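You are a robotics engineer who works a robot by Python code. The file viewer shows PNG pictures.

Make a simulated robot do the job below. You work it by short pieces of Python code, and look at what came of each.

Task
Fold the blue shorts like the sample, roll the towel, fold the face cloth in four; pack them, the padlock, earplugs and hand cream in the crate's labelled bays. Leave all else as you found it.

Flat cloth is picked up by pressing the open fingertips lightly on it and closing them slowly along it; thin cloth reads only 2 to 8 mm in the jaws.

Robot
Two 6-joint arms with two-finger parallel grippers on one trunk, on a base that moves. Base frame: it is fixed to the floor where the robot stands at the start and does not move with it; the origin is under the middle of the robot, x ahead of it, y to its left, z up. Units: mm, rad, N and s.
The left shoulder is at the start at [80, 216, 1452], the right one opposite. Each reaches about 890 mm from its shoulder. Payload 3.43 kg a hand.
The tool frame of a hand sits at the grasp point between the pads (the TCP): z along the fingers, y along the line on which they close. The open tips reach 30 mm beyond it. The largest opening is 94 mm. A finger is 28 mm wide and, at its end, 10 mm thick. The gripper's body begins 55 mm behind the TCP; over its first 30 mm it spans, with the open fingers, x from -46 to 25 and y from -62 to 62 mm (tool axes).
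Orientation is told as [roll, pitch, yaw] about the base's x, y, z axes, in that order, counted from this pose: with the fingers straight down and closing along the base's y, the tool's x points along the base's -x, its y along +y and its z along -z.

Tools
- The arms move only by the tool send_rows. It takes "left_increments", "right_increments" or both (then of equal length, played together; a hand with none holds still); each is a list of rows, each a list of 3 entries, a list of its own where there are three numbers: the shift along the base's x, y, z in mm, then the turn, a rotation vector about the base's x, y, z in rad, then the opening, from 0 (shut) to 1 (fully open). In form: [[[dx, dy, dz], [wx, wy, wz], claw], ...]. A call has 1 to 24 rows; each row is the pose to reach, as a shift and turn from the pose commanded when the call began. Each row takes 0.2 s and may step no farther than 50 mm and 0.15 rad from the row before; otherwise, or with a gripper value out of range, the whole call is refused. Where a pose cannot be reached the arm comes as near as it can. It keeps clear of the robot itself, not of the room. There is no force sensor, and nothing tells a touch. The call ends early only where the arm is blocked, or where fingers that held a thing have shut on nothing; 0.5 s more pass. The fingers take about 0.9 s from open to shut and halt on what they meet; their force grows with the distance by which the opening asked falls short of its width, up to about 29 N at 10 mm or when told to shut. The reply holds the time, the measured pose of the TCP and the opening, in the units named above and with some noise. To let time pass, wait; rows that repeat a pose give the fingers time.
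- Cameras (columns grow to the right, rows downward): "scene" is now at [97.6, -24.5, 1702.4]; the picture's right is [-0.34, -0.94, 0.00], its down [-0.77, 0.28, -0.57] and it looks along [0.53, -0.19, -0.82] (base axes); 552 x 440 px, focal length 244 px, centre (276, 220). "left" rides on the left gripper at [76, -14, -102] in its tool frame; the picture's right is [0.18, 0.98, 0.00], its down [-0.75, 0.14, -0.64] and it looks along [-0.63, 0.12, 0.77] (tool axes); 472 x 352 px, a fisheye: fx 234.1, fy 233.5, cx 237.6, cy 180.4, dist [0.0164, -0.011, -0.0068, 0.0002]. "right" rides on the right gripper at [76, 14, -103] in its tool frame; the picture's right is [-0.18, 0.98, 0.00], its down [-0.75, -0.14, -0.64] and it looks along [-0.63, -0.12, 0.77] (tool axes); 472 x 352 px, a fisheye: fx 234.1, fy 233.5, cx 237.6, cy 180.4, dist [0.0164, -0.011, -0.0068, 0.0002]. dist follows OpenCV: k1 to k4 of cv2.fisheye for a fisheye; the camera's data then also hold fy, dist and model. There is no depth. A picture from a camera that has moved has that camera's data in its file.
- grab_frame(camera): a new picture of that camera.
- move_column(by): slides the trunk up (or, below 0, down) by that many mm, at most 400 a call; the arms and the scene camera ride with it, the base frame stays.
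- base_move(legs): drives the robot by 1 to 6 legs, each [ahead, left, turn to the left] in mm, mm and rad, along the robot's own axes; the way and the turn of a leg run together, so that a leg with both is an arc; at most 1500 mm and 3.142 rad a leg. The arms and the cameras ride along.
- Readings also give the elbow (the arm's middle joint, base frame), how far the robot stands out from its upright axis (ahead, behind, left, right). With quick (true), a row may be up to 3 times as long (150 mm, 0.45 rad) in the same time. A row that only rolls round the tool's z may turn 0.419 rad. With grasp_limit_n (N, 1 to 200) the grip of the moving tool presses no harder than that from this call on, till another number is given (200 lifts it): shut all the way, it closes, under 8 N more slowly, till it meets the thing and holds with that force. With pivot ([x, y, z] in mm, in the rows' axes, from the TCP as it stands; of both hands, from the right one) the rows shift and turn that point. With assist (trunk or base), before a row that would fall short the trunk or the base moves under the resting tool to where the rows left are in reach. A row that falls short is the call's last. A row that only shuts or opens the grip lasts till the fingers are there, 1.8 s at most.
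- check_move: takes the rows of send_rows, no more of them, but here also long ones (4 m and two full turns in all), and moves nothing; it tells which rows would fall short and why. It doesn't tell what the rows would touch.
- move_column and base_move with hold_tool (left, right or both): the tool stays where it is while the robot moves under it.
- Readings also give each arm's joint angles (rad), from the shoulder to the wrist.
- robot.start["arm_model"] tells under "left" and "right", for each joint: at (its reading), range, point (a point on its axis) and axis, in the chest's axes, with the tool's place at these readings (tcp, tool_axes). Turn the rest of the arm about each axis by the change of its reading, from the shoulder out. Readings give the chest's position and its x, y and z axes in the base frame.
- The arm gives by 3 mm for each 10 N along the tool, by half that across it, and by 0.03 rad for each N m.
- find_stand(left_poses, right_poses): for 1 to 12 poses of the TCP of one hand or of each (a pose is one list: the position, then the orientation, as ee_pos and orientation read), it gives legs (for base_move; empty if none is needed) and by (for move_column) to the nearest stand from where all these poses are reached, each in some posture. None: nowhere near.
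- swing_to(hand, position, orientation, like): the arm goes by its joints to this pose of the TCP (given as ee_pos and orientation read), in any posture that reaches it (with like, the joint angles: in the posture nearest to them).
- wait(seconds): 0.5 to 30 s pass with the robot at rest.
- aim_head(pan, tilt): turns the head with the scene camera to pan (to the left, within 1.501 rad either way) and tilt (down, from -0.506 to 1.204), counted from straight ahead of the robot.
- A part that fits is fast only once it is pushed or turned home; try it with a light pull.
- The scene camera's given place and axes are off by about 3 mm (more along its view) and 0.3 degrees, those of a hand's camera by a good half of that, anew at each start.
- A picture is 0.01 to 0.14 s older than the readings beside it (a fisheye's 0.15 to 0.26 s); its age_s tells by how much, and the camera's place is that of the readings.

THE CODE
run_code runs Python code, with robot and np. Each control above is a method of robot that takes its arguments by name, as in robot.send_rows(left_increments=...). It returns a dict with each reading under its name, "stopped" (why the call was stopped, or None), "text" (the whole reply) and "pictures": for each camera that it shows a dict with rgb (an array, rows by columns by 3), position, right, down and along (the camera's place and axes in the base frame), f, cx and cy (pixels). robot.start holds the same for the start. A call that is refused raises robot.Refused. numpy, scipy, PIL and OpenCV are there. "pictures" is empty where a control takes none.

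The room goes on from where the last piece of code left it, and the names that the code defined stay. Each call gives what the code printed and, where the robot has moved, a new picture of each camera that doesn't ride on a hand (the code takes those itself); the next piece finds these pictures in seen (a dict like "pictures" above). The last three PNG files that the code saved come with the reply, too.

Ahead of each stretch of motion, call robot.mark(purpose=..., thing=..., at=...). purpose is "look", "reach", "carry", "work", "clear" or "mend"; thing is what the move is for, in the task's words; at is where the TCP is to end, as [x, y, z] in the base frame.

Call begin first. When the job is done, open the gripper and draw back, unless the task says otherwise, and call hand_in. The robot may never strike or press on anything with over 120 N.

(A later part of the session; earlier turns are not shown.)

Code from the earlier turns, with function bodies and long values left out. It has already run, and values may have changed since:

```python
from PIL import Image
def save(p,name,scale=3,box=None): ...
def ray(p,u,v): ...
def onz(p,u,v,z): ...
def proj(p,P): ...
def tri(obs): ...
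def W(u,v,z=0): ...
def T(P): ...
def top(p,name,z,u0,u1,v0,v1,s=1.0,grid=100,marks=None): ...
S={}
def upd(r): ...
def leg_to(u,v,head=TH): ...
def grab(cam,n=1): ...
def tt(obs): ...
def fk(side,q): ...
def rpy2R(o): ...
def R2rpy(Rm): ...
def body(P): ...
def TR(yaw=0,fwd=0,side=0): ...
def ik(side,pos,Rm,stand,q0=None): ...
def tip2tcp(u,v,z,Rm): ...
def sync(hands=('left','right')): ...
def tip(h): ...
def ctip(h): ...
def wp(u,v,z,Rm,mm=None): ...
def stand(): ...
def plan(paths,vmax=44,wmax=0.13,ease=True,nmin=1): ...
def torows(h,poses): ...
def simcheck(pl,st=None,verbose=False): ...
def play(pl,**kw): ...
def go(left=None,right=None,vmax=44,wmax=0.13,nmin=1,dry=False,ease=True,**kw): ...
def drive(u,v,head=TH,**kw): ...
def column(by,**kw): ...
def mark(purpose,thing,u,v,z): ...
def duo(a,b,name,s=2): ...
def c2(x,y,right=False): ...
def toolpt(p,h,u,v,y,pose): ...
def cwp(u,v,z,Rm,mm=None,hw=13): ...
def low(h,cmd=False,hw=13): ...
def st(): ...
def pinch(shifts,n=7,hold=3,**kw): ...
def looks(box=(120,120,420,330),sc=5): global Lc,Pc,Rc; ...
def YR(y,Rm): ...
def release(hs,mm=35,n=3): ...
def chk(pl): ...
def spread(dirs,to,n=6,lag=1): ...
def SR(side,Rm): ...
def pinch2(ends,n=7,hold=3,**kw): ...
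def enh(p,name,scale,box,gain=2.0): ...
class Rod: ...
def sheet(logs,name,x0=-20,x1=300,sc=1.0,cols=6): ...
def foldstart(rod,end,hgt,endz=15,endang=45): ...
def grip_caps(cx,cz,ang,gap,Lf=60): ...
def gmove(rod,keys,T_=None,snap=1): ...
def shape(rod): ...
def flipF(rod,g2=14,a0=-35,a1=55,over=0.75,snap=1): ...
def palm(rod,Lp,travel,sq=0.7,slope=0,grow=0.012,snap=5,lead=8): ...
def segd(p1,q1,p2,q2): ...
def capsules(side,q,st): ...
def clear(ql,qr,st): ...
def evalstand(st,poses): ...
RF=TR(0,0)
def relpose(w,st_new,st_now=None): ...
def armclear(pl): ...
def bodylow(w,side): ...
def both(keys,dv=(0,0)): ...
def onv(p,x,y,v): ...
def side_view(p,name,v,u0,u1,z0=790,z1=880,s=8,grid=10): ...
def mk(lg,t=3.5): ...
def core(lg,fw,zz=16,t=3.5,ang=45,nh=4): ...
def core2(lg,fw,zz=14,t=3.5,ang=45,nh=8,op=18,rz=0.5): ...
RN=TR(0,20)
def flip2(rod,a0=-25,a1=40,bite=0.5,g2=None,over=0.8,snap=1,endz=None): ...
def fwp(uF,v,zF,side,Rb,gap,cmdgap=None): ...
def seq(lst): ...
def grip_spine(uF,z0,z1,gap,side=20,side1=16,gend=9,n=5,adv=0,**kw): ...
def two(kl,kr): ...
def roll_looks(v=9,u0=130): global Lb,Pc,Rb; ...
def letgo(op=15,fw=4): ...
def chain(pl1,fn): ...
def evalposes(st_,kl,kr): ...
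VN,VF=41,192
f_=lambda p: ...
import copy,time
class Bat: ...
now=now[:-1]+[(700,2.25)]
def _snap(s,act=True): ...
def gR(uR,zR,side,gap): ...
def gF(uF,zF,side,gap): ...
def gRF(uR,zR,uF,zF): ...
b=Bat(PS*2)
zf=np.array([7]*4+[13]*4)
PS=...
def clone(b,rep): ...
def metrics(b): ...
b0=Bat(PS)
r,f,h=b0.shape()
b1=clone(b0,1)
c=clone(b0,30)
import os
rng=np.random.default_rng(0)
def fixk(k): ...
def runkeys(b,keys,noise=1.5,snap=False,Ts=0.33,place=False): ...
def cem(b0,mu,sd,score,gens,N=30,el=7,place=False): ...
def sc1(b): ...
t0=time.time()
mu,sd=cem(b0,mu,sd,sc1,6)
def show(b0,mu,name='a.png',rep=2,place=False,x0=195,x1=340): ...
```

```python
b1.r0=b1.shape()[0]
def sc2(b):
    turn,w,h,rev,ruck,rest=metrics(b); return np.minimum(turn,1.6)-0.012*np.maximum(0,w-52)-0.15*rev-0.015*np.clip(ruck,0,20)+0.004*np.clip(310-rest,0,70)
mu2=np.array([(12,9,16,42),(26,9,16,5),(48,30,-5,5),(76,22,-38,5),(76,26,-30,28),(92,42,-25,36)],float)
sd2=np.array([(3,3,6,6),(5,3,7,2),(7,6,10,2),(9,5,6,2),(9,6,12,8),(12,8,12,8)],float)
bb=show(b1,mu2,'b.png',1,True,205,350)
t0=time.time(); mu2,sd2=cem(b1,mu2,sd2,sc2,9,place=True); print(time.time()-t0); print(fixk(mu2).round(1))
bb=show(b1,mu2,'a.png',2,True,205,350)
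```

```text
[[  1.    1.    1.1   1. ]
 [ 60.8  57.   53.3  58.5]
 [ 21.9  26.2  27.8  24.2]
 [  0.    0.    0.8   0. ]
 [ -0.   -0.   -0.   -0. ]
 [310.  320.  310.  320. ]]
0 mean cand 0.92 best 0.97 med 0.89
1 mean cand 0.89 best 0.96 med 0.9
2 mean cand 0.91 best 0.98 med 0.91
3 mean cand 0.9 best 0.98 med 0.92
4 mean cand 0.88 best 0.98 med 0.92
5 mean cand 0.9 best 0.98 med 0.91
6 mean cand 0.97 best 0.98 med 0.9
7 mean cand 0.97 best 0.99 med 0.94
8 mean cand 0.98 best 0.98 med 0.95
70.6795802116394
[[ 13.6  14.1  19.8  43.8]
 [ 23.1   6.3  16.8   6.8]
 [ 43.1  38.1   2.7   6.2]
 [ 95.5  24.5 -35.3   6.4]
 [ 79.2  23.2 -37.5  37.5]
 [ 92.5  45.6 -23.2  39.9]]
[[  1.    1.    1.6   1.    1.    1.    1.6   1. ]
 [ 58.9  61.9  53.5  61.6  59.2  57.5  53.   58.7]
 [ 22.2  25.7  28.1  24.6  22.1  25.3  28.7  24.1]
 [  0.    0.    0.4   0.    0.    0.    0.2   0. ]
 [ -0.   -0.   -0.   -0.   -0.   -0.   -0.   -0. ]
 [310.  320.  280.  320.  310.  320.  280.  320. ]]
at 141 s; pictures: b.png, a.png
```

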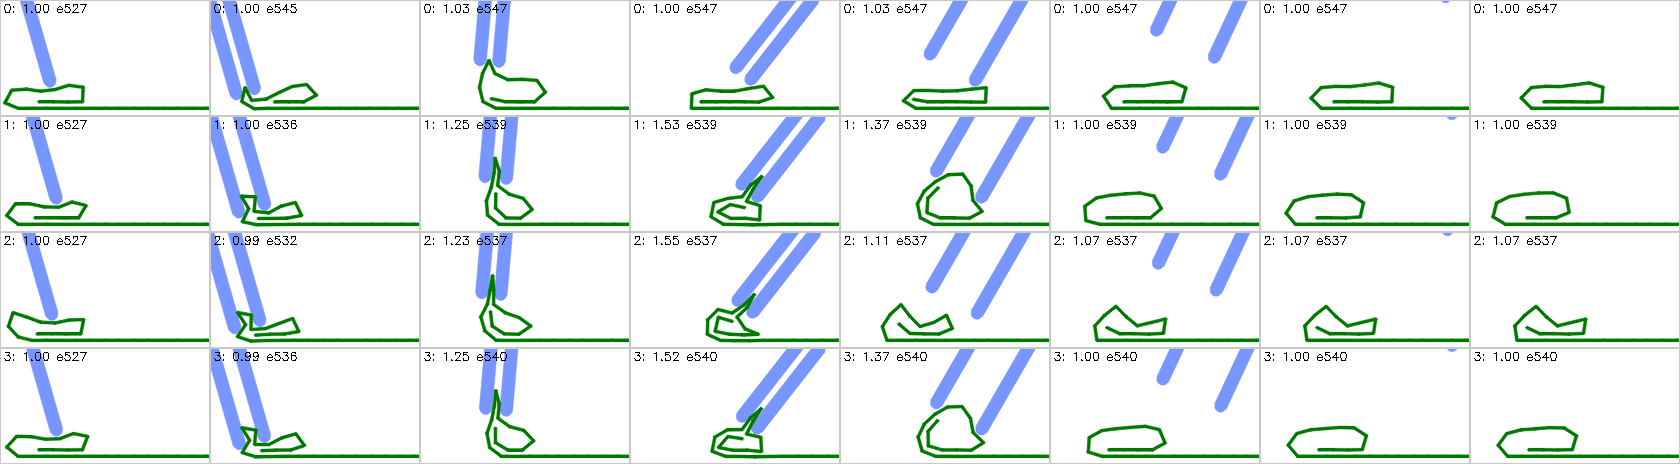

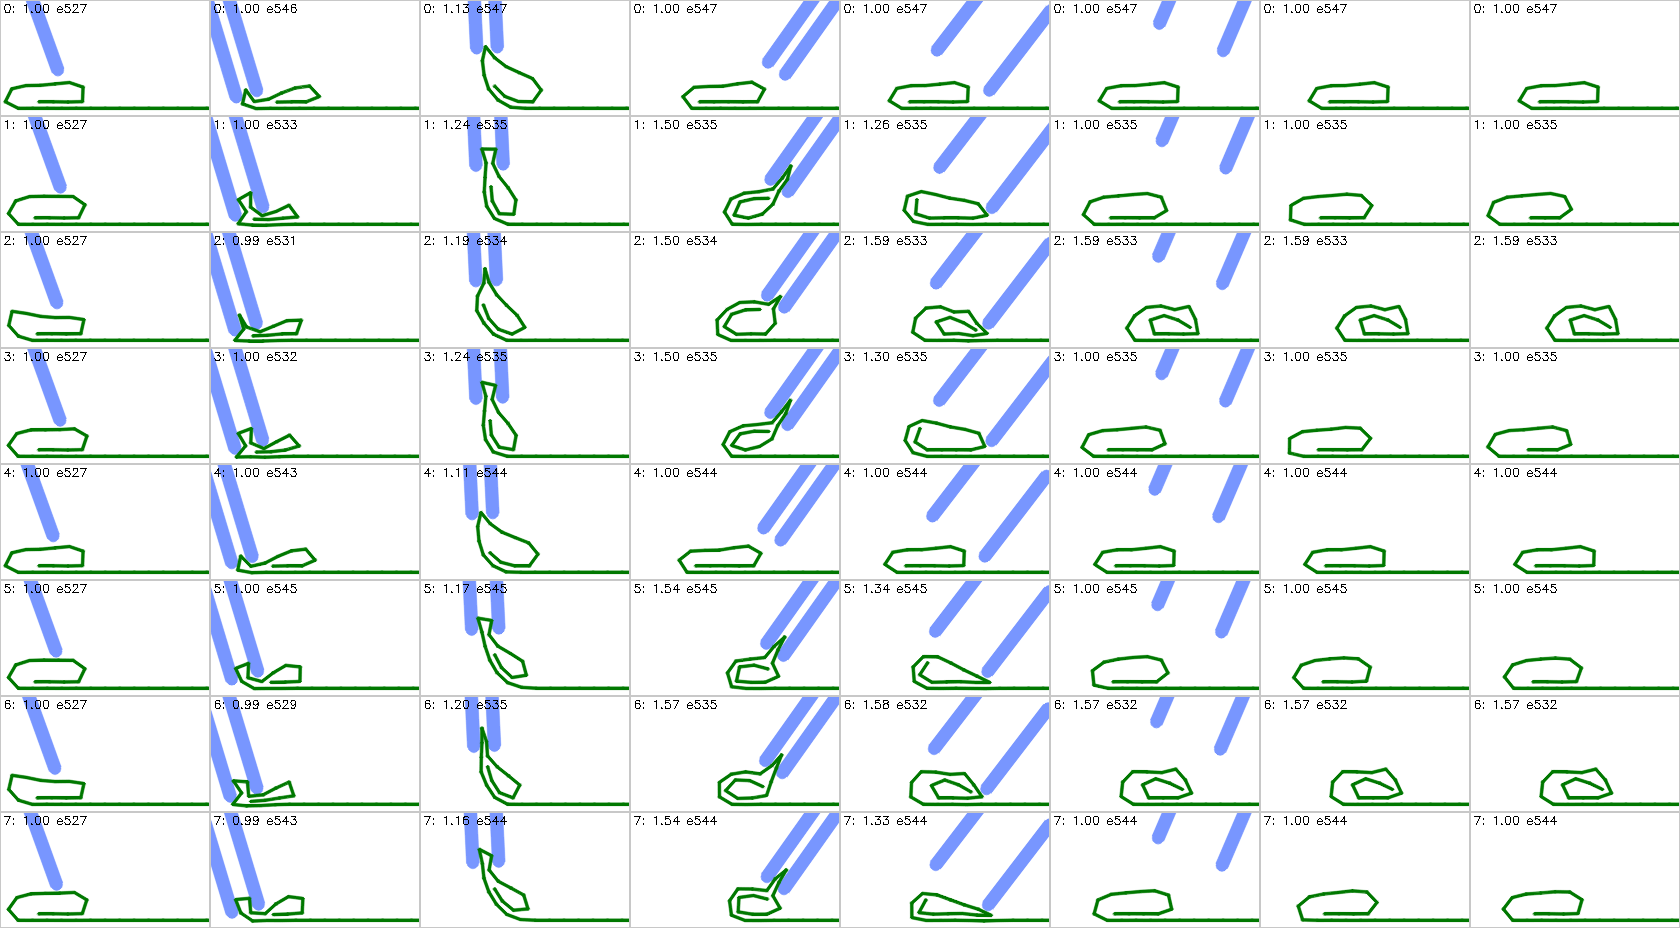

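```python
def spiral(C,turns,u0=260,t=4.6,hi=16):
    """stadium spiral, inner circumference C, from the inner end outwards; ends on the table heading +u"""
    r0=hi/2; Ls=(C-2*np.pi*r0)/2; pts=[]
    ph=np.linspace(-turns,0,int(turns*200)); 
    for p in ph:
        rr=r0+(p+turns)*t; fr=p%1; sA=fr*C
        # start: bottom rear point going -u is the outward direction reversed -> param along outward direction
        if sA<Ls: q=complex(sA,-rr)
        elif sA<Ls+np.pi*r0: q=Ls+rr*np.exp(1j*((sA-Ls)/r0-np.pi/2))
        elif sA<2*Ls+np.pi*r0: q=complex(Ls-(sA-Ls-np.pi*r0),rr)
        else: q=rr*np.exp(1j*((sA-2*Ls-np.pi*r0)/r0+np.pi/2))
        pts.append(q+u0+1j*(r0+turns*t+2.3))
    pts=[(p.real,p.imag) for p in pts]; return pts+[(pts[-1][0]+30,2.25),(900,2.25)]
cases=[(C,tn) for C in (110,135,160,185) for tn in (1.2,1.4,1.6,1.8,2.1,2.4,2.7)]
P4=[dict(lg=14),dict(lg=15.5,mc=.6),dict(lg=15,mc=1.0)]
b=Bat([p for c in cases for p in P4])
for i,c in enumerate(cases): b.setshape(spiral(*c),slice(i*3,i*3+3))
b.rest(0.002); b.rest(2.0)
m=np.array(metrics(b))
for i,c in enumerate(cases): print(c,'turn0',b.log[0][2][i*3].round(2),'->',m[0,i*3:i*3+3].round(2),'w',m[1,i*3:i*3+3].round(),'h',m[2,i*3:i*3+3].round(),'rest',m[5,i*3:i*3+3])
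```

```text
(110, 1.2) turn0 1.34 -> [1. 1. 1.] w [62. 62. 64.] h [21. 24. 24.] rest [310. 310. 320.]
(110, 1.4) turn0 1.51 -> [1. 1. 1.] w [69. 68. 68.] h [21. 24. 23.] rest [300. 300. 300.]
(110, 1.6) turn0 1.61 -> [1.5  1.52 1.5 ] w [71. 70. 69.] h [23. 25. 24.] rest [240. 240. 240.]
(110, 1.8) turn0 2.0 -> [2.  1.5 1.5] w [71. 70. 70.] h [28. 25. 25.] rest [200. 230. 230.]
(110, 2.1) turn0 2.11 -> [2. 2. 2.] w [75. 73. 73.] h [28. 30. 30.] rest [160. 170. 160.]
(110, 2.4) turn0 2.51 -> [2.52 2.56 2.55] w [76. 75. 74.] h [30. 32. 33.] rest [100. 110. 110.]
(110, 2.7) turn0 2.83 -> [3.01 2.99 2.98] w [77. 76. 76.] h [33. 35. 34.] rest [50. 50. 50.]
(135, 1.2) turn0 1.43 -> [1. 1. 1.] w [75. 76. 76.] h [19. 23. 21.] rest [280. 290. 290.]
(135, 1.4) turn0 1.51 -> [1.5  1.54 1.53] w [79. 78. 79.] h [22. 25. 24.] rest [230. 230. 230.]
(135, 1.6) turn0 1.66 -> [1.5 1.5 1.5] w [82. 82. 82.] h [23. 24. 24.] rest [190. 190. 190.]
(135, 1.8) turn0 2.0 -> [2.   1.99 2.  ] w [83. 81. 82.] h [26. 29. 29.] rest [160. 170. 170.]
(135, 2.1) turn0 2.15 -> [2.   2.   2.01] w [86. 86. 84.] h [28. 28. 29.] rest [110. 110. 110.]
(135, 2.4) turn0 2.5 -> [2.53 2.53 2.53] w [85. 85. 85.] h [32. 33. 33.] rest [40. 40. 40.]
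(135, 2.7) turn0 2.52 -> [2.47 2.49 2.52] w [80. 79. 80.] h [29. 32. 31.] rest [170. 170. 180.]
(160, 1.2) turn0 1.49 -> [1. 1. 1.] w [89. 85. 86.] h [21. 22. 21.] rest [250. 250. 250.]
(160, 1.4) turn0 1.5 -> [1.5 1.5 1.5] w [92. 91. 92.] h [23. 25. 24.] rest [190. 190. 190.]
(160, 1.6) turn0 1.71 -> [1.5 1.5 1.5] w [93. 92. 92.] h [23. 24. 23.] rest [150. 150. 150.]
(160, 1.8) turn0 2.0 -> [2. 2. 2.] w [94. 92. 93.] h [27. 29. 28.] rest [110. 110. 110.]
(160, 2.1) turn0 2.2 -> [2.   2.02 2.04] w [97. 96. 95.] h [26. 27. 27.] rest [60. 60. 60.]
(160, 2.4) turn0 2.05 -> [1.97 1.98 1.98] w [88. 88. 88.] h [28. 28. 29.] rest [190. 190. 190.]
(160, 2.7) turn0 2.45 -> [2.   2.01 2.01] w [91. 91. 91.] h [27. 27. 27.] rest [130. 130. 130.]
(185, 1.2) turn0 1.5 -> [1.55 1.56 1.56] w [99. 98. 98.] h [22. 24. 23.] rest [200. 200. 200.]
(185, 1.4) turn0 1.5 -> [1.5 1.5 1.5] w [102. 101. 102.] h [23. 24. 24.] rest [160. 160. 160.]
(185, 1.6) turn0 1.76 -> [1.57 1.48 1.57] w [102. 104. 102.] h [26. 26. 26.] rest [120. 120. 120.]
(185, 1.8) turn0 2.0 -> [1.99 1.99 1.99] w [106. 106. 106.] h [24. 25. 25.] rest [70. 70. 70.]
(185, 2.1) turn0 1.99 -> [2.   1.63 1.62] w [114. 118. 119.] h [25. 24. 24.] rest [0. 0. 0.]
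(185, 2.4) turn0 2.0 -> [2.01 1.5  2.01] w [101. 100. 101.] h [25. 24. 25.] rest [160. 160. 160.]
(185, 2.7) turn0 2.0 -> [2. 2. 2.] w [105. 104. 104.] h [27. 28. 29.] rest [90. 90. 90.]
at 141 s; pictures: none, as the robot has not moved
```

```python
PS=[dict(lg=14,mt=.3,mf=2),dict(lg=15.5,mt=.45,mc=.6,mf=2),dict(lg=15,yl=1.4,mt=.35,mc=.8,mf=1.5),dict(lg=15,mc=1.0,mt=.4,mf=2.5)]
b2=Bat(PS); b2.setshape(spiral(110,1.0,240)); b2.rest(1.2); b2.r0=b2.shape()[0]; print(np.round(metrics(b2),1),b2.r0)
def sc3(b):
    turn,w,h,rev,ruck,rest=metrics(b); return np.minimum(turn,1.5)-0.015*np.maximum(0,w-68)-0.15*rev-0.015*np.clip(ruck,0,20)+0.008*np.clip(310-rest,-20,85)
mu3=np.array([(12,9,14,42),(22,8,14,5),(44,30,-5,5),(85,28,-25,5),(122,16,-42,5),(122,24,-30,30),(138,44,-25,36)],float)
sd3=np.array([(3,3,6,6),(4,2,7,1),(7,6,10,1),(9,6,10,1),(9,5,6,1),(9,6,12,8),(12,8,12,8)],float)
bb=show(b2,mu3,'b.png',1,True,215,370)
t0=time.time(); mu3,sd3=cem(b2,mu3,sd3,sc3,9,place=True); print(time.time()-t0); print(fixk(mu3).round(1))
bb=show(b2,mu3,'a.png',2,True,215,370)
```

```text
[[  1.    1.    1.    1. ]
 [ 57.1  55.6  58.2  55.9]
 [ 23.5  26.   22.4  25.1]
 [  0.    0.    0.    0. ]
 [ -0.   -0.   -0.   -0. ]
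 [330.  320.  320.  320. ]] [212.37434661 221.78948107 223.87409101 221.11660414]
[[  1.    1.    1.5   1. ]
 [ 69.9  72.2  68.   65.3]
 [ 21.2  22.7  23.4  23. ]
 [  0.3   0.1   0.    0. ]
 [ -0.   -0.   -0.   -0. ]
 [310.  300.  260.  300. ]]
0 mean cand 1.08 best 1.28 med 1.08
1 mean cand 1.1 best 1.15 med 1.1
2 mean cand 1.13 best 1.51 med 1.11
3 mean cand 1.13 best 1.49 med 1.12
4 mean cand 1.12 best 1.36 med 1.12
5 mean cand 1.18 best 1.52 med 1.12
6 mean cand 1.13 best 1.58 med 1.13
7 mean cand 1.13 best 1.52 med 1.13
8 mean cand 1.13 best 1.48 med 1.14
83.91608953475952
[[ 12.9   8.7  16.8  45.5]
 [ 16.2   8.3  12.2   6.3]
 [ 40.6  36.2 -15.7   5.7]
 [ 99.3  34.2 -30.5   5.7]
 [120.4  17.5 -39.1   5.4]
 [134.7  13.7  -8.   26.7]
 [149.6  39.8 -15.5  25.4]]
[[  1.    1.    1.5   1.    1.    1.    1.5   1. ]
 [ 73.   76.6  73.2  76.   73.1  73.7  66.   78.8]
 [ 20.8  22.4  23.4  21.5  19.9  22.8  21.4  20.9]
 [  0.2   0.2   0.    0.3   0.2   0.1   0.    0.3]
 [ -0.   -0.   -0.   -0.   -0.   -0.   -0.   -0. ]
 [270.  280.  250.  290.  280.  290.  260.  270. ]]
at 141 s; pictures: none, as the robot has not moved
```

View /tmp/a.png

```text
The path /tmp/a.png does not exist. Please provide a valid path.
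```

```python
print(os.getcwd())
Image.open('a.png').copy().save('c.png'); print(Image.open('c.png').size)
bb.draw('a.png',sc=1.25,hh=80,x0=215,x1=370)
```

```text
/workdir/runs/start0
(2016, 928)
at 141 s; pictures: a.png
```

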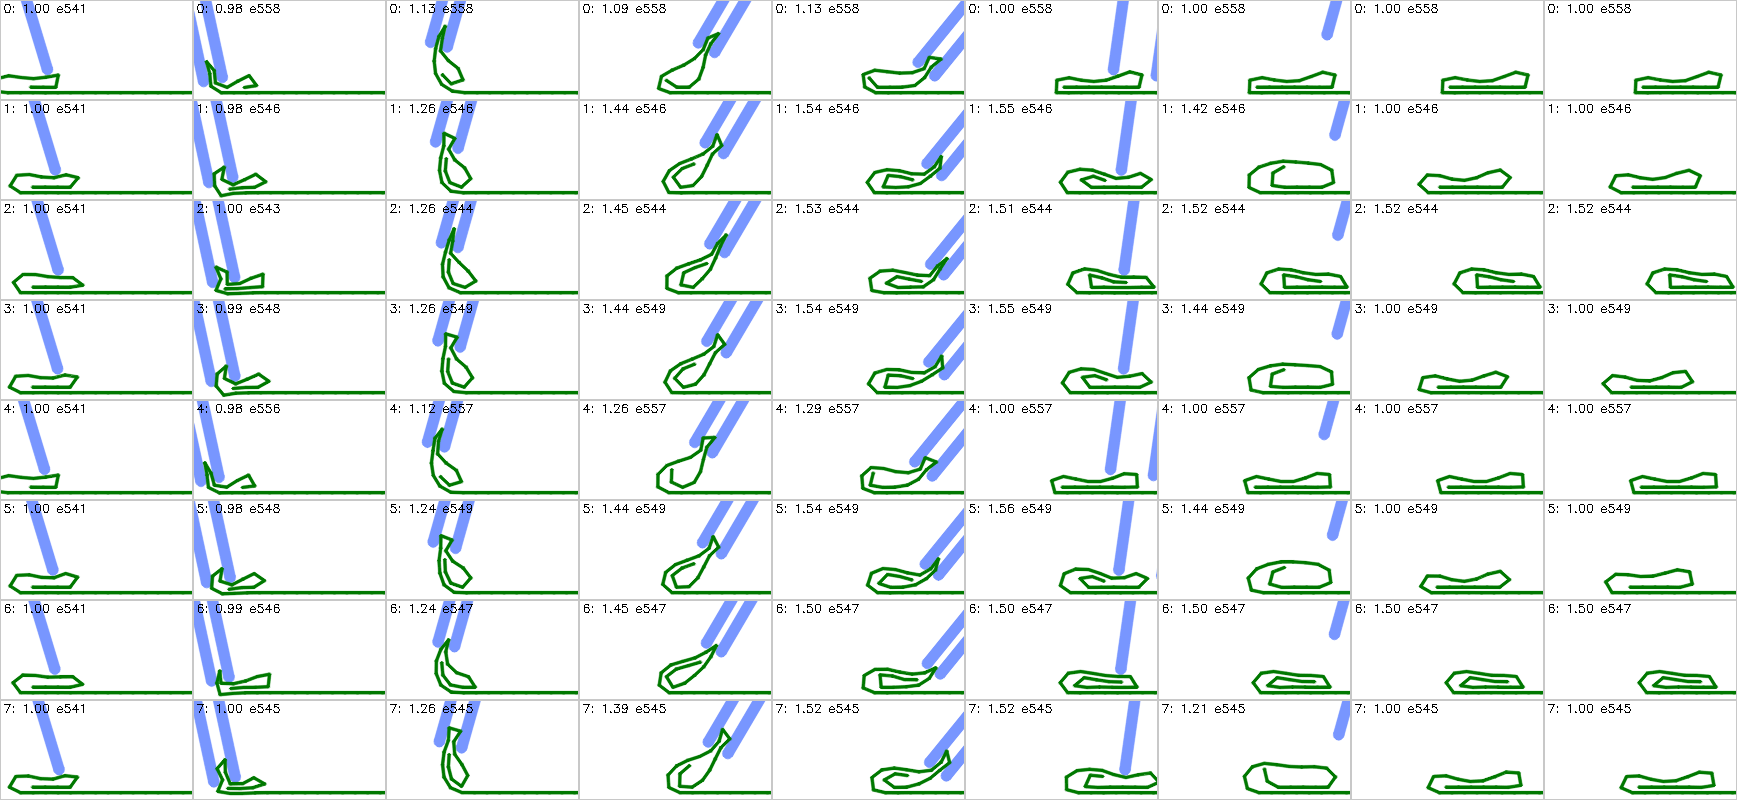

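```python
PS=[dict(lg=13.5,mt=.3,mf=2),dict(lg=15.5,mt=.45,mc=.6,mf=2),dict(lg=14.5,mt=.35,mc=.8,mf=1.2),dict(lg=15,mc=1.0,mt=.4,mf=2.5)]
b=Bat(PS*3); b.setshape(now); b.rest(0.8,False)
r,f,h=b.shape(); gq=np.repeat([48,42,36],4)
b.place(gRF(r-4,40,f+4,47)); b.move(gRF(r-4,0.5,f+4,6.5),snap=False); b.move(gRF(r-4,0.5,r-4+62,6.5)); b.move(gRF(r-4,0.5,r-4+gq,7))
b.move(gRF(r+2,6,r+56,8),0.5); b.move(gRF(r+4,8,r+76,9),0.5); b.move(gRF(r,40,r+76,45)); b.rest(0.8)
b.draw('a.png',sc=1.4,hh=60,x0=205,x1=330); print(np.round(np.array(metrics(b)),1)); print('tip-rear',(b.x[:,0].real-b.shape()[0]).round())
```

```text
[[  1.    1.    1.    1.    1.    1.    1.    1.    1.    1.    1.    1. ]
 [ 65.5  61.7  64.6  63.2  63.8  57.5  61.8  63.3  61.   57.3  59.3  58.8]
 [ 19.   24.1  22.2  23.2  19.7  25.5  22.3  24.4  21.4  25.6  23.2  23.8]
 [  0.2   0.    0.    0.    0.1   0.    0.    0.    0.    0.    0.    0. ]
 [ -0.   -0.   -0.   -0.   -0.   -0.   -0.   -0.   -0.   -0.   -0.   -0. ]
 [300.  300.  310.  310.  310.  320.  310.  310.  320.  320.  310.  320. ]]
tip-rear [13. 16. 23. 21. 22. 25. 19. 23. 21. 25. 15. 25.]
at 141 s; pictures: a.png
```

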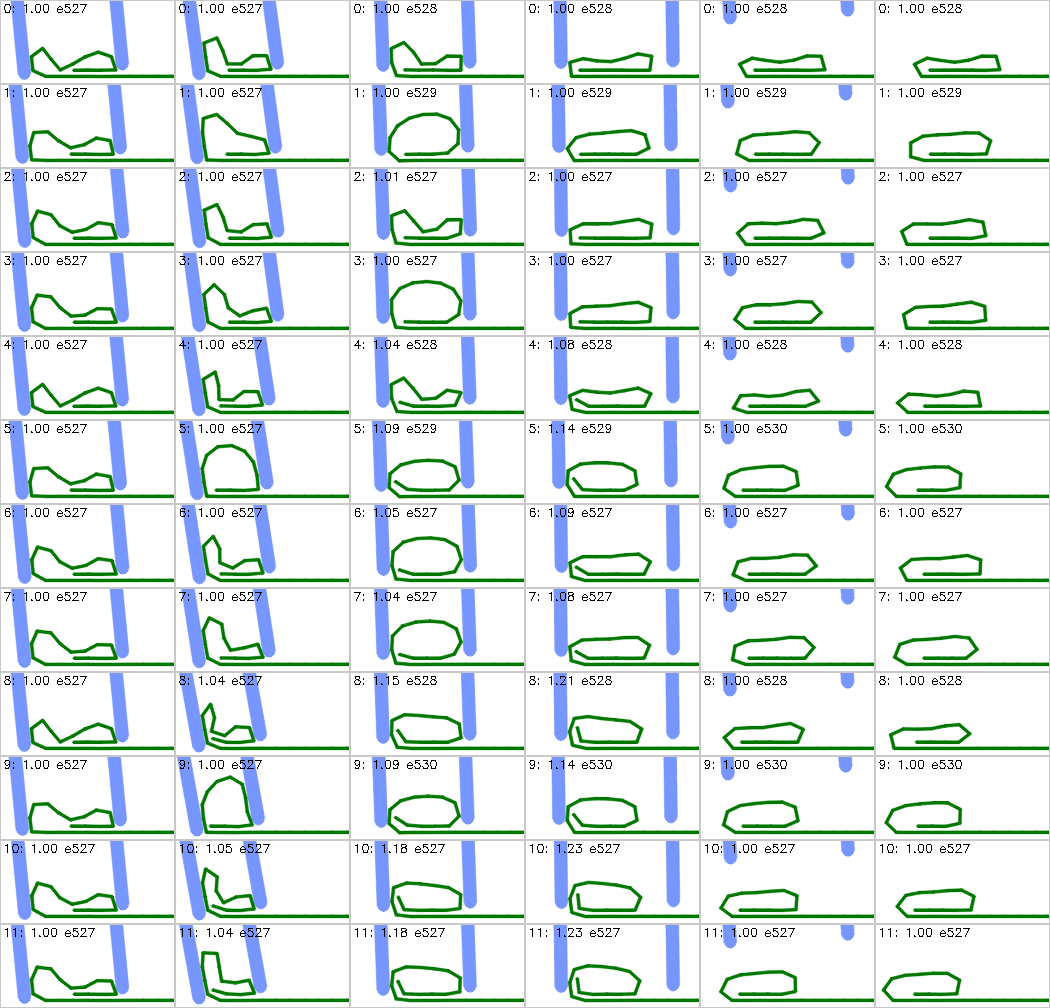

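```python
b3=Bat(PS); b3.setshape(now); b3.rest(0.8,False)
r,f,h=b3.shape(); b3.r0=r.copy()
b3.place(gRF(r-4,40,f+4,47)); b3.move(gRF(r-4,0.5,f+4,6.5),snap=False); b3.move(gRF(r-4,0.5,r-4+62,6.5)); b3.move(gRF(r-4,0.5,r-4+41,7))
b3.move(gRF(r+1,6,r+56,8),0.5); b3.move(gRF(r+2,7,r+70,12),0.4)
mu4=np.array([gRF(0,6,62,33),gRF(-2,0.5,36,14),(28,9,14,5),(48,28,-5,5),(85,26,-25,5),(112,16,-42,5),(120,17,-18,28),(136,40,-15,30)],float)
sd4=np.array([(2,1,2,3),(3,2,4,6),(4,2,7,1),(7,6,10,1),(9,6,10,1),(9,5,6,1),(7,4,10,6),(10,8,10,6)],float)
def sc3(b):
    turn,w,h,rev,ruck,rest=metrics(b); return np.minimum(turn,1.5)-0.015*np.maximum(0,w-68)-0.15*rev-0.015*np.clip(ruck,0,20)+0.008*np.clip(310-rest,-20,85)
def show(b0,mu,name='a.png',rep=2,place=False,x0=195,x1=340):
    b=clone(b0,rep); b.r0=np.tile(b0.r0,rep); runkeys(b,np.tile(fixk(mu),(b.K,1,1)),snap=True,Ts=0.5,place=place)
    lg=b.log[:-2]+b.log[-1:]; b.draw(name,sc=min(1.5,1880/len(lg)/(x1-x0)),hh=80,x0=x0,x1=x1,lg=lg); print(np.round(np.array(metrics(b)),1)); return b
bb=show(b3,mu4,'b.png',2,False,220,375)
```

```text
[[  1.5   1.    1.5   1.    1.5   1.    1.5   1. ]
 [ 67.1  78.   66.6  75.3  63.   78.2  66.   66.4]
 [ 24.5  22.1  24.1  22.   24.4  22.   24.   23.3]
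 [  0.1   0.3   0.    0.3   0.1   0.3   0.    0. ]
 [ -0.   -0.   -0.   -0.   -0.   -0.   -0.   -0. ]
 [250.  280.  250.  280.  250.  270.  250.  290. ]]
at 141 s; pictures: b.png
```

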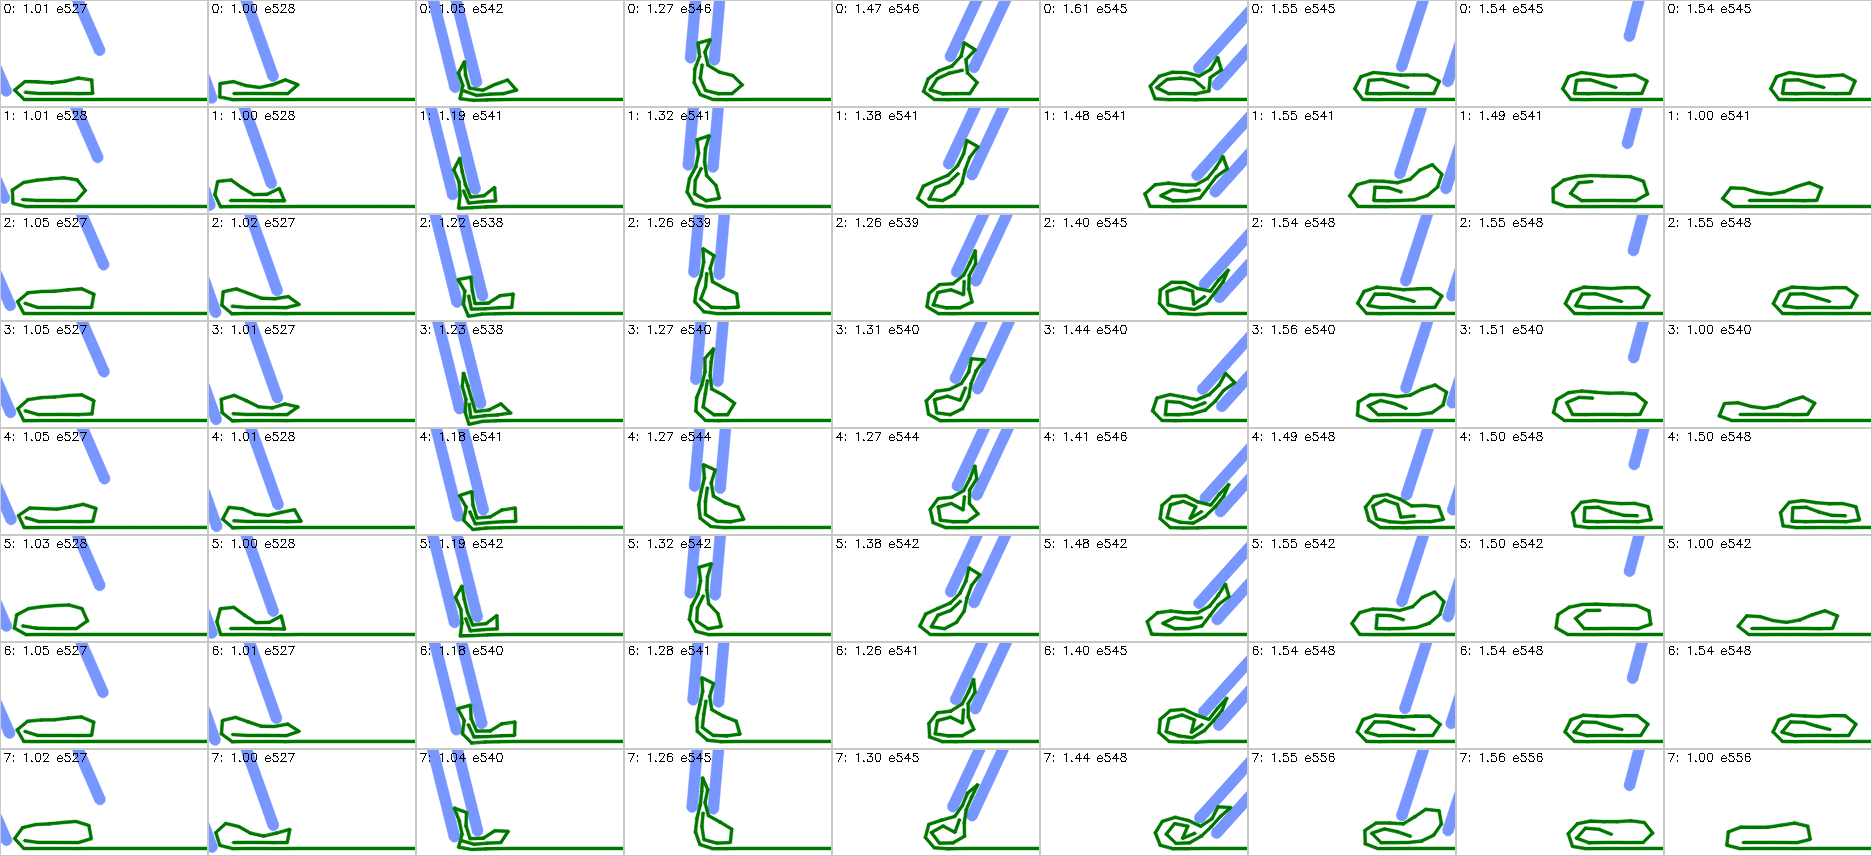

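```python
t0=time.time(); mu4,sd4=cem(b3,mu4,sd4,sc3,12,N=32); print(time.time()-t0); print(fixk(mu4).round(1))
bb=show(b3,mu4,'b.png',3,False,220,375)
```

```text
0 mean cand 1.34 best 1.77 med 1.36
1 mean cand 1.58 best 2.01 med 1.6
2 mean cand 1.97 best 2.0 med 1.79
3 mean cand 1.97 best 2.05 med 1.91
4 mean cand 2.01 best 2.05 med 1.94
5 mean cand 2.03 best 2.05 med 1.98
6 mean cand 2.02 best 2.03 med 1.99
7 mean cand 2.01 best 2.06 med 1.99
8 mean cand 2.03 best 2.07 med 2.02
9 mean cand 2.06 best 2.1 med 2.03
10 mean cand 2.05 best 2.1 med 2.03
11 mean cand 2.07 best 2.09 med 2.02
160.93055891990662
[[ 34.   20.2  24.3  58.7]
 [ 20.3   8.1  23.4  34.9]
 [ 29.2   7.9  -9.8   5.9]
 [ 45.7  23.2  -3.5   6. ]
 [ 94.1  27.6 -23.    6.3]
 [107.1  18.7 -38.8   7. ]
 [126.2  13.5 -19.7  27.1]
 [155.   13.4  -7.8  24.5]]
[[  1.5   1.5   1.5   1.5   1.5   1.5   1.4   1.5   1.5   1.5   1.4   1.5]
 [ 66.9  72.7  64.   68.5  69.5  76.   66.8  68.4  68.   76.   66.9  69.4]
 [ 21.8  25.   25.1  26.1  24.9  24.8  25.3  25.9  21.8  24.8  25.3  25.7]
 [  0.1   0.    0.1   0.2   0.2   0.    0.7   0.2   0.1   0.    0.7   0.2]
 [ -0.   -0.   -0.   -0.   -0.   -0.   -0.   -0.   -0.   -0.   -0.   -0. ]
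 [240.  230.  230.  230.  230.  230.  230.  230.  240.  230.  230.  220. ]]
at 141 s; pictures: b.png
```

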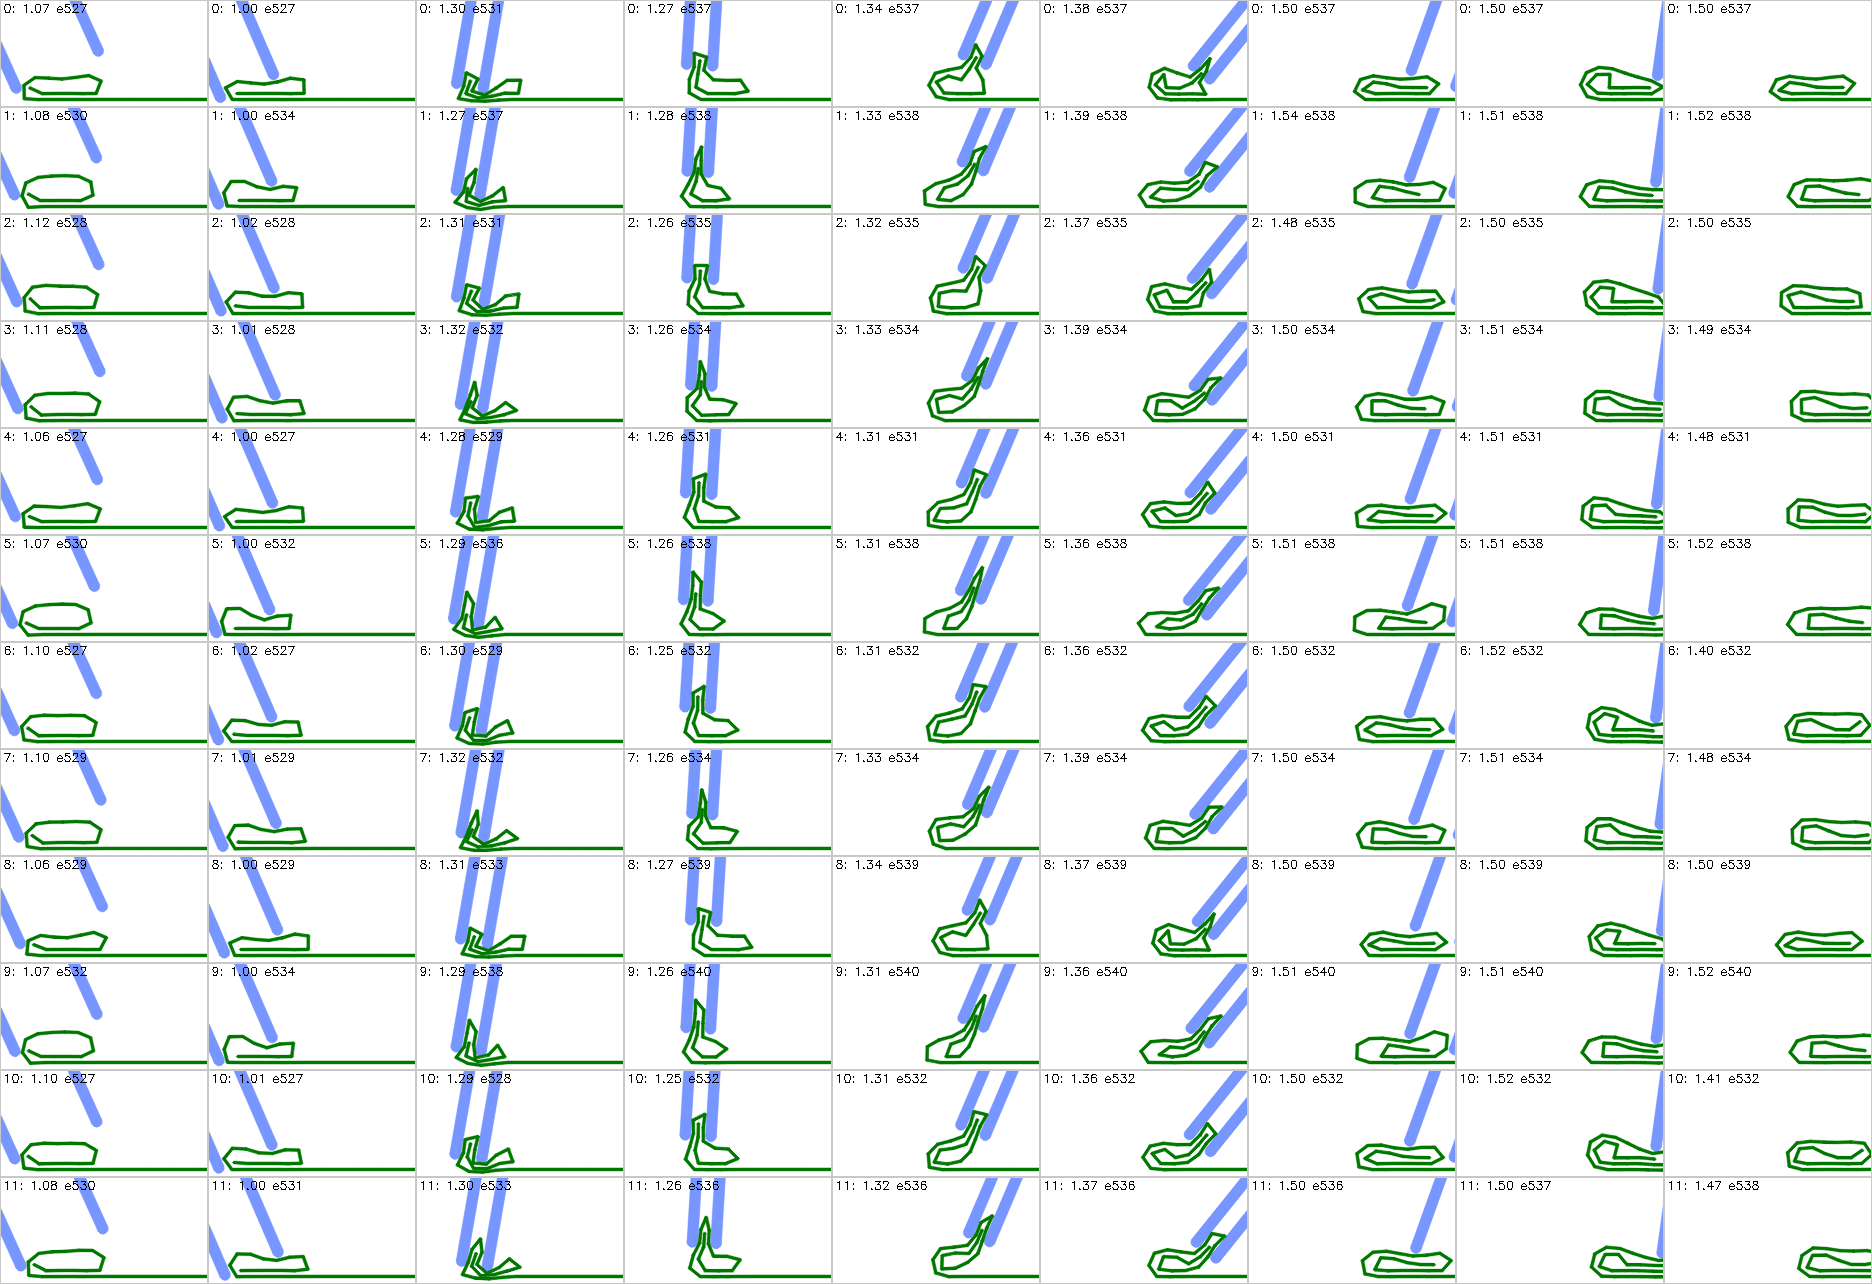

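```python
print(S['text'][-900:] if 'text' in S else [k for k in S])
res=[]
for hd in (0.45,0.6,0.747,0.9):
  for bv in (-240,):
    for cz in (1396,1340,1290):
      for bu in (480,520,560,600,640):
        st_=(bu,bv,hd,cz); ql=S['left_joint angles'];qr=S['right_joint angles']; E=0;cl=99;j1=9;eb=9;pt=9;ez=2000
        for (u,z,sd_) in [(335,818,-39),(380,813,-8),(275,825,-3),(243,808,23)]:
            wl=cwp(u,VN,z,SR(sd_,RN)); wr=cwp(u-6,VF,z,SR(sd_,RF))
            ql,el,e1=ik('left',wl[0],wl[1],st_,ql); qr,er,e2=ik('right',wr[0],wr[1],st_,qr)
            E=max(E,el,er); cl=min(cl,clear(ql,qr,st_)); j1=min(j1,ql[0]); eb=min(eb,qr[3]); pt=min(pt,2.007+ql[5],2.007+qr[5]); ez=min(ez,e1[2],e2[2])
        if E<3 and cl>8: res.append((hd,cz,bu,round(cl),round(j1,2),round(eb,2),round(pt,2),round(ez)))
for x in res: print([float(a) for a in x])
```

```text
['stopped', 'time', 'left_ee_pos', 'left_orientation', 'left_width', 'left_joint angles', 'left_elbow', 'right_ee_pos', 'right_orientation', 'right_width', 'right_joint angles', 'right_elbow', 'trunk travel left (down, up)', 'robot x, y, heading', 'stands out', 'chest position', 'chest axes', 'head pan, tilt', "left joints allow a turn about the tool's z of", "right joints allow a turn about the tool's z of", 'right hand out of reach, approached as far as the arm can']
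[0.45, 1396.0, 480.0, 30.0, -1.22, 0.57, 0.28, 1032.0]
[0.45, 1340.0, 480.0, 31.0, -1.22, 0.9, 0.11, 976.0]
[0.45, 1340.0, 520.0, 31.0, -1.12, 0.54, 0.22, 976.0]
[0.45, 1290.0, 520.0, 31.0, -1.12, 0.82, 0.06, 926.0]
[0.45, 1290.0, 560.0, 30.0, -1.01, 0.22, 0.1, 926.0]
[0.6, 1396.0, 480.0, 22.0, -1.29, 0.89, 0.22, 1032.0]
[0.6, 1396.0, 520.0, 31.0, -1.19, 0.54, 0.35, 1032.0]
[0.6, 1340.0, 480.0, 26.0, -1.29, 1.13, 0.02, 976.0]
[0.6, 1340.0, 520.0, 31.0, -1.19, 0.89, 0.11, 976.0]
[0.6, 1340.0, 560.0, 31.0, -1.08, 0.49, 0.22, 976.0]
[0.6, 1290.0, 560.0, 31.0, -1.08, 0.79, 0.07, 926.0]
[0.747, 1396.0, 480.0, 9.0, -1.35, 1.1, 0.14, 1032.0]
[0.747, 1396.0, 520.0, 31.0, -1.26, 0.88, 0.22, 1032.0]
[0.747, 1396.0, 560.0, 31.0, -1.15, 0.49, 0.35, 1032.0]
[0.747, 1340.0, 520.0, 31.0, -1.26, 1.11, 0.02, 976.0]
[0.747, 1340.0, 560.0, 31.0, -1.15, 0.87, 0.12, 976.0]
[0.747, 1340.0, 600.0, 31.0, -1.04, 0.41, 0.22, 976.0]
[0.747, 1290.0, 600.0, 31.0, -1.04, 0.76, 0.07, 926.0]
[0.9, 1396.0, 520.0, 20.0, -1.33, 1.1, 0.13, 1032.0]
[0.9, 1396.0, 560.0, 31.0, -1.23, 0.87, 0.22, 1032.0]
[0.9, 1396.0, 600.0, 31.0, -1.12, 0.46, 0.35, 1032.0]
[0.9, 1340.0, 560.0, 31.0, -1.23, 1.11, 0.02, 976.0]
[0.9, 1340.0, 600.0, 31.0, -1.12, 0.85, 0.12, 976.0]
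[0.9, 1340.0, 640.0, 31.0, -1.0, 0.34, 0.23, 976.0]
[0.9, 1290.0, 640.0, 31.0, -1.0, 0.74, 0.08, 926.0]
at 141 s; pictures: none, as the robot has not moved
```

```python
print(S['stands out'],S['trunk travel left (down, up)'])
mark('mend','towel: draw the loose roll tighter',262,115,806)
r=upd(robot.move_column(by=-72,hold_tool='both')); sync(); print(r['stopped'],stand()); st()
def key(h,k,cmd=None):
    u,z,sd_,g=[float(a) for a in k]
    return cwp(u,VN if h=='left' else VF,800+z,SR(sd_,RN if h=='left' else RF),g if cmd is None else cmd)
def keys2(kl,kr): return dict(left=[key('left',k) for k in kl],right=[key('right',k) for k in kr])
kl=[gRF(220,36,311,42)]; kr=[gRF(217,36,295,42)]
pl=go(**keys2(kl,kr),vmax=20,nmin=4,dry=True); armclear(pl)
if chk(pl): play(pl)
roll_looks(2,200)
```

```text
[580.0, 390.0, 340.0, 370.0] [-728.0, 112.0]
None (np.float64(598.6078454274463), np.float64(-236.60722176787132), 0.739, np.float64(1326.2))
left low [285.2  41.2 873. ] cmd [285.2  41.2 873. ] w 38.6 q [-0.415, -0.038, 0.0, 2.164, 0.11, -1.791, -0.281]
right low [277.8 192.4 873.1] cmd [277.8 192.4 873.1] w 38.9 q [-0.346, 0.407, 0.0, 1.599, 0.002, -2.004, 1.082]
left rows 4 ik err [0, 0, 0, 0] min elbow z 963 max dq 0.04 end q [-0.31 -0.04  0.    2.05  0.2  -1.71 -0.36]
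right rows 4 ik err [0, 0, 0, 0] min elbow z 1011 max dq 0.08 end q [-0.38  0.49  0.    1.36 -0.04 -1.91  1.11]
clear [33, 33, 33, 34]
every row is in reach
left tip [265.6  53.4 842.4] cmd [265.2  53.2 843.4] w 91.7 t 143.9
right tip [256.5 192.1 838.4] cmd [256. 192. 839.] w 77.9 t 143.9
at 144 s; pictures: scene, b.png, a.png, c.png
```

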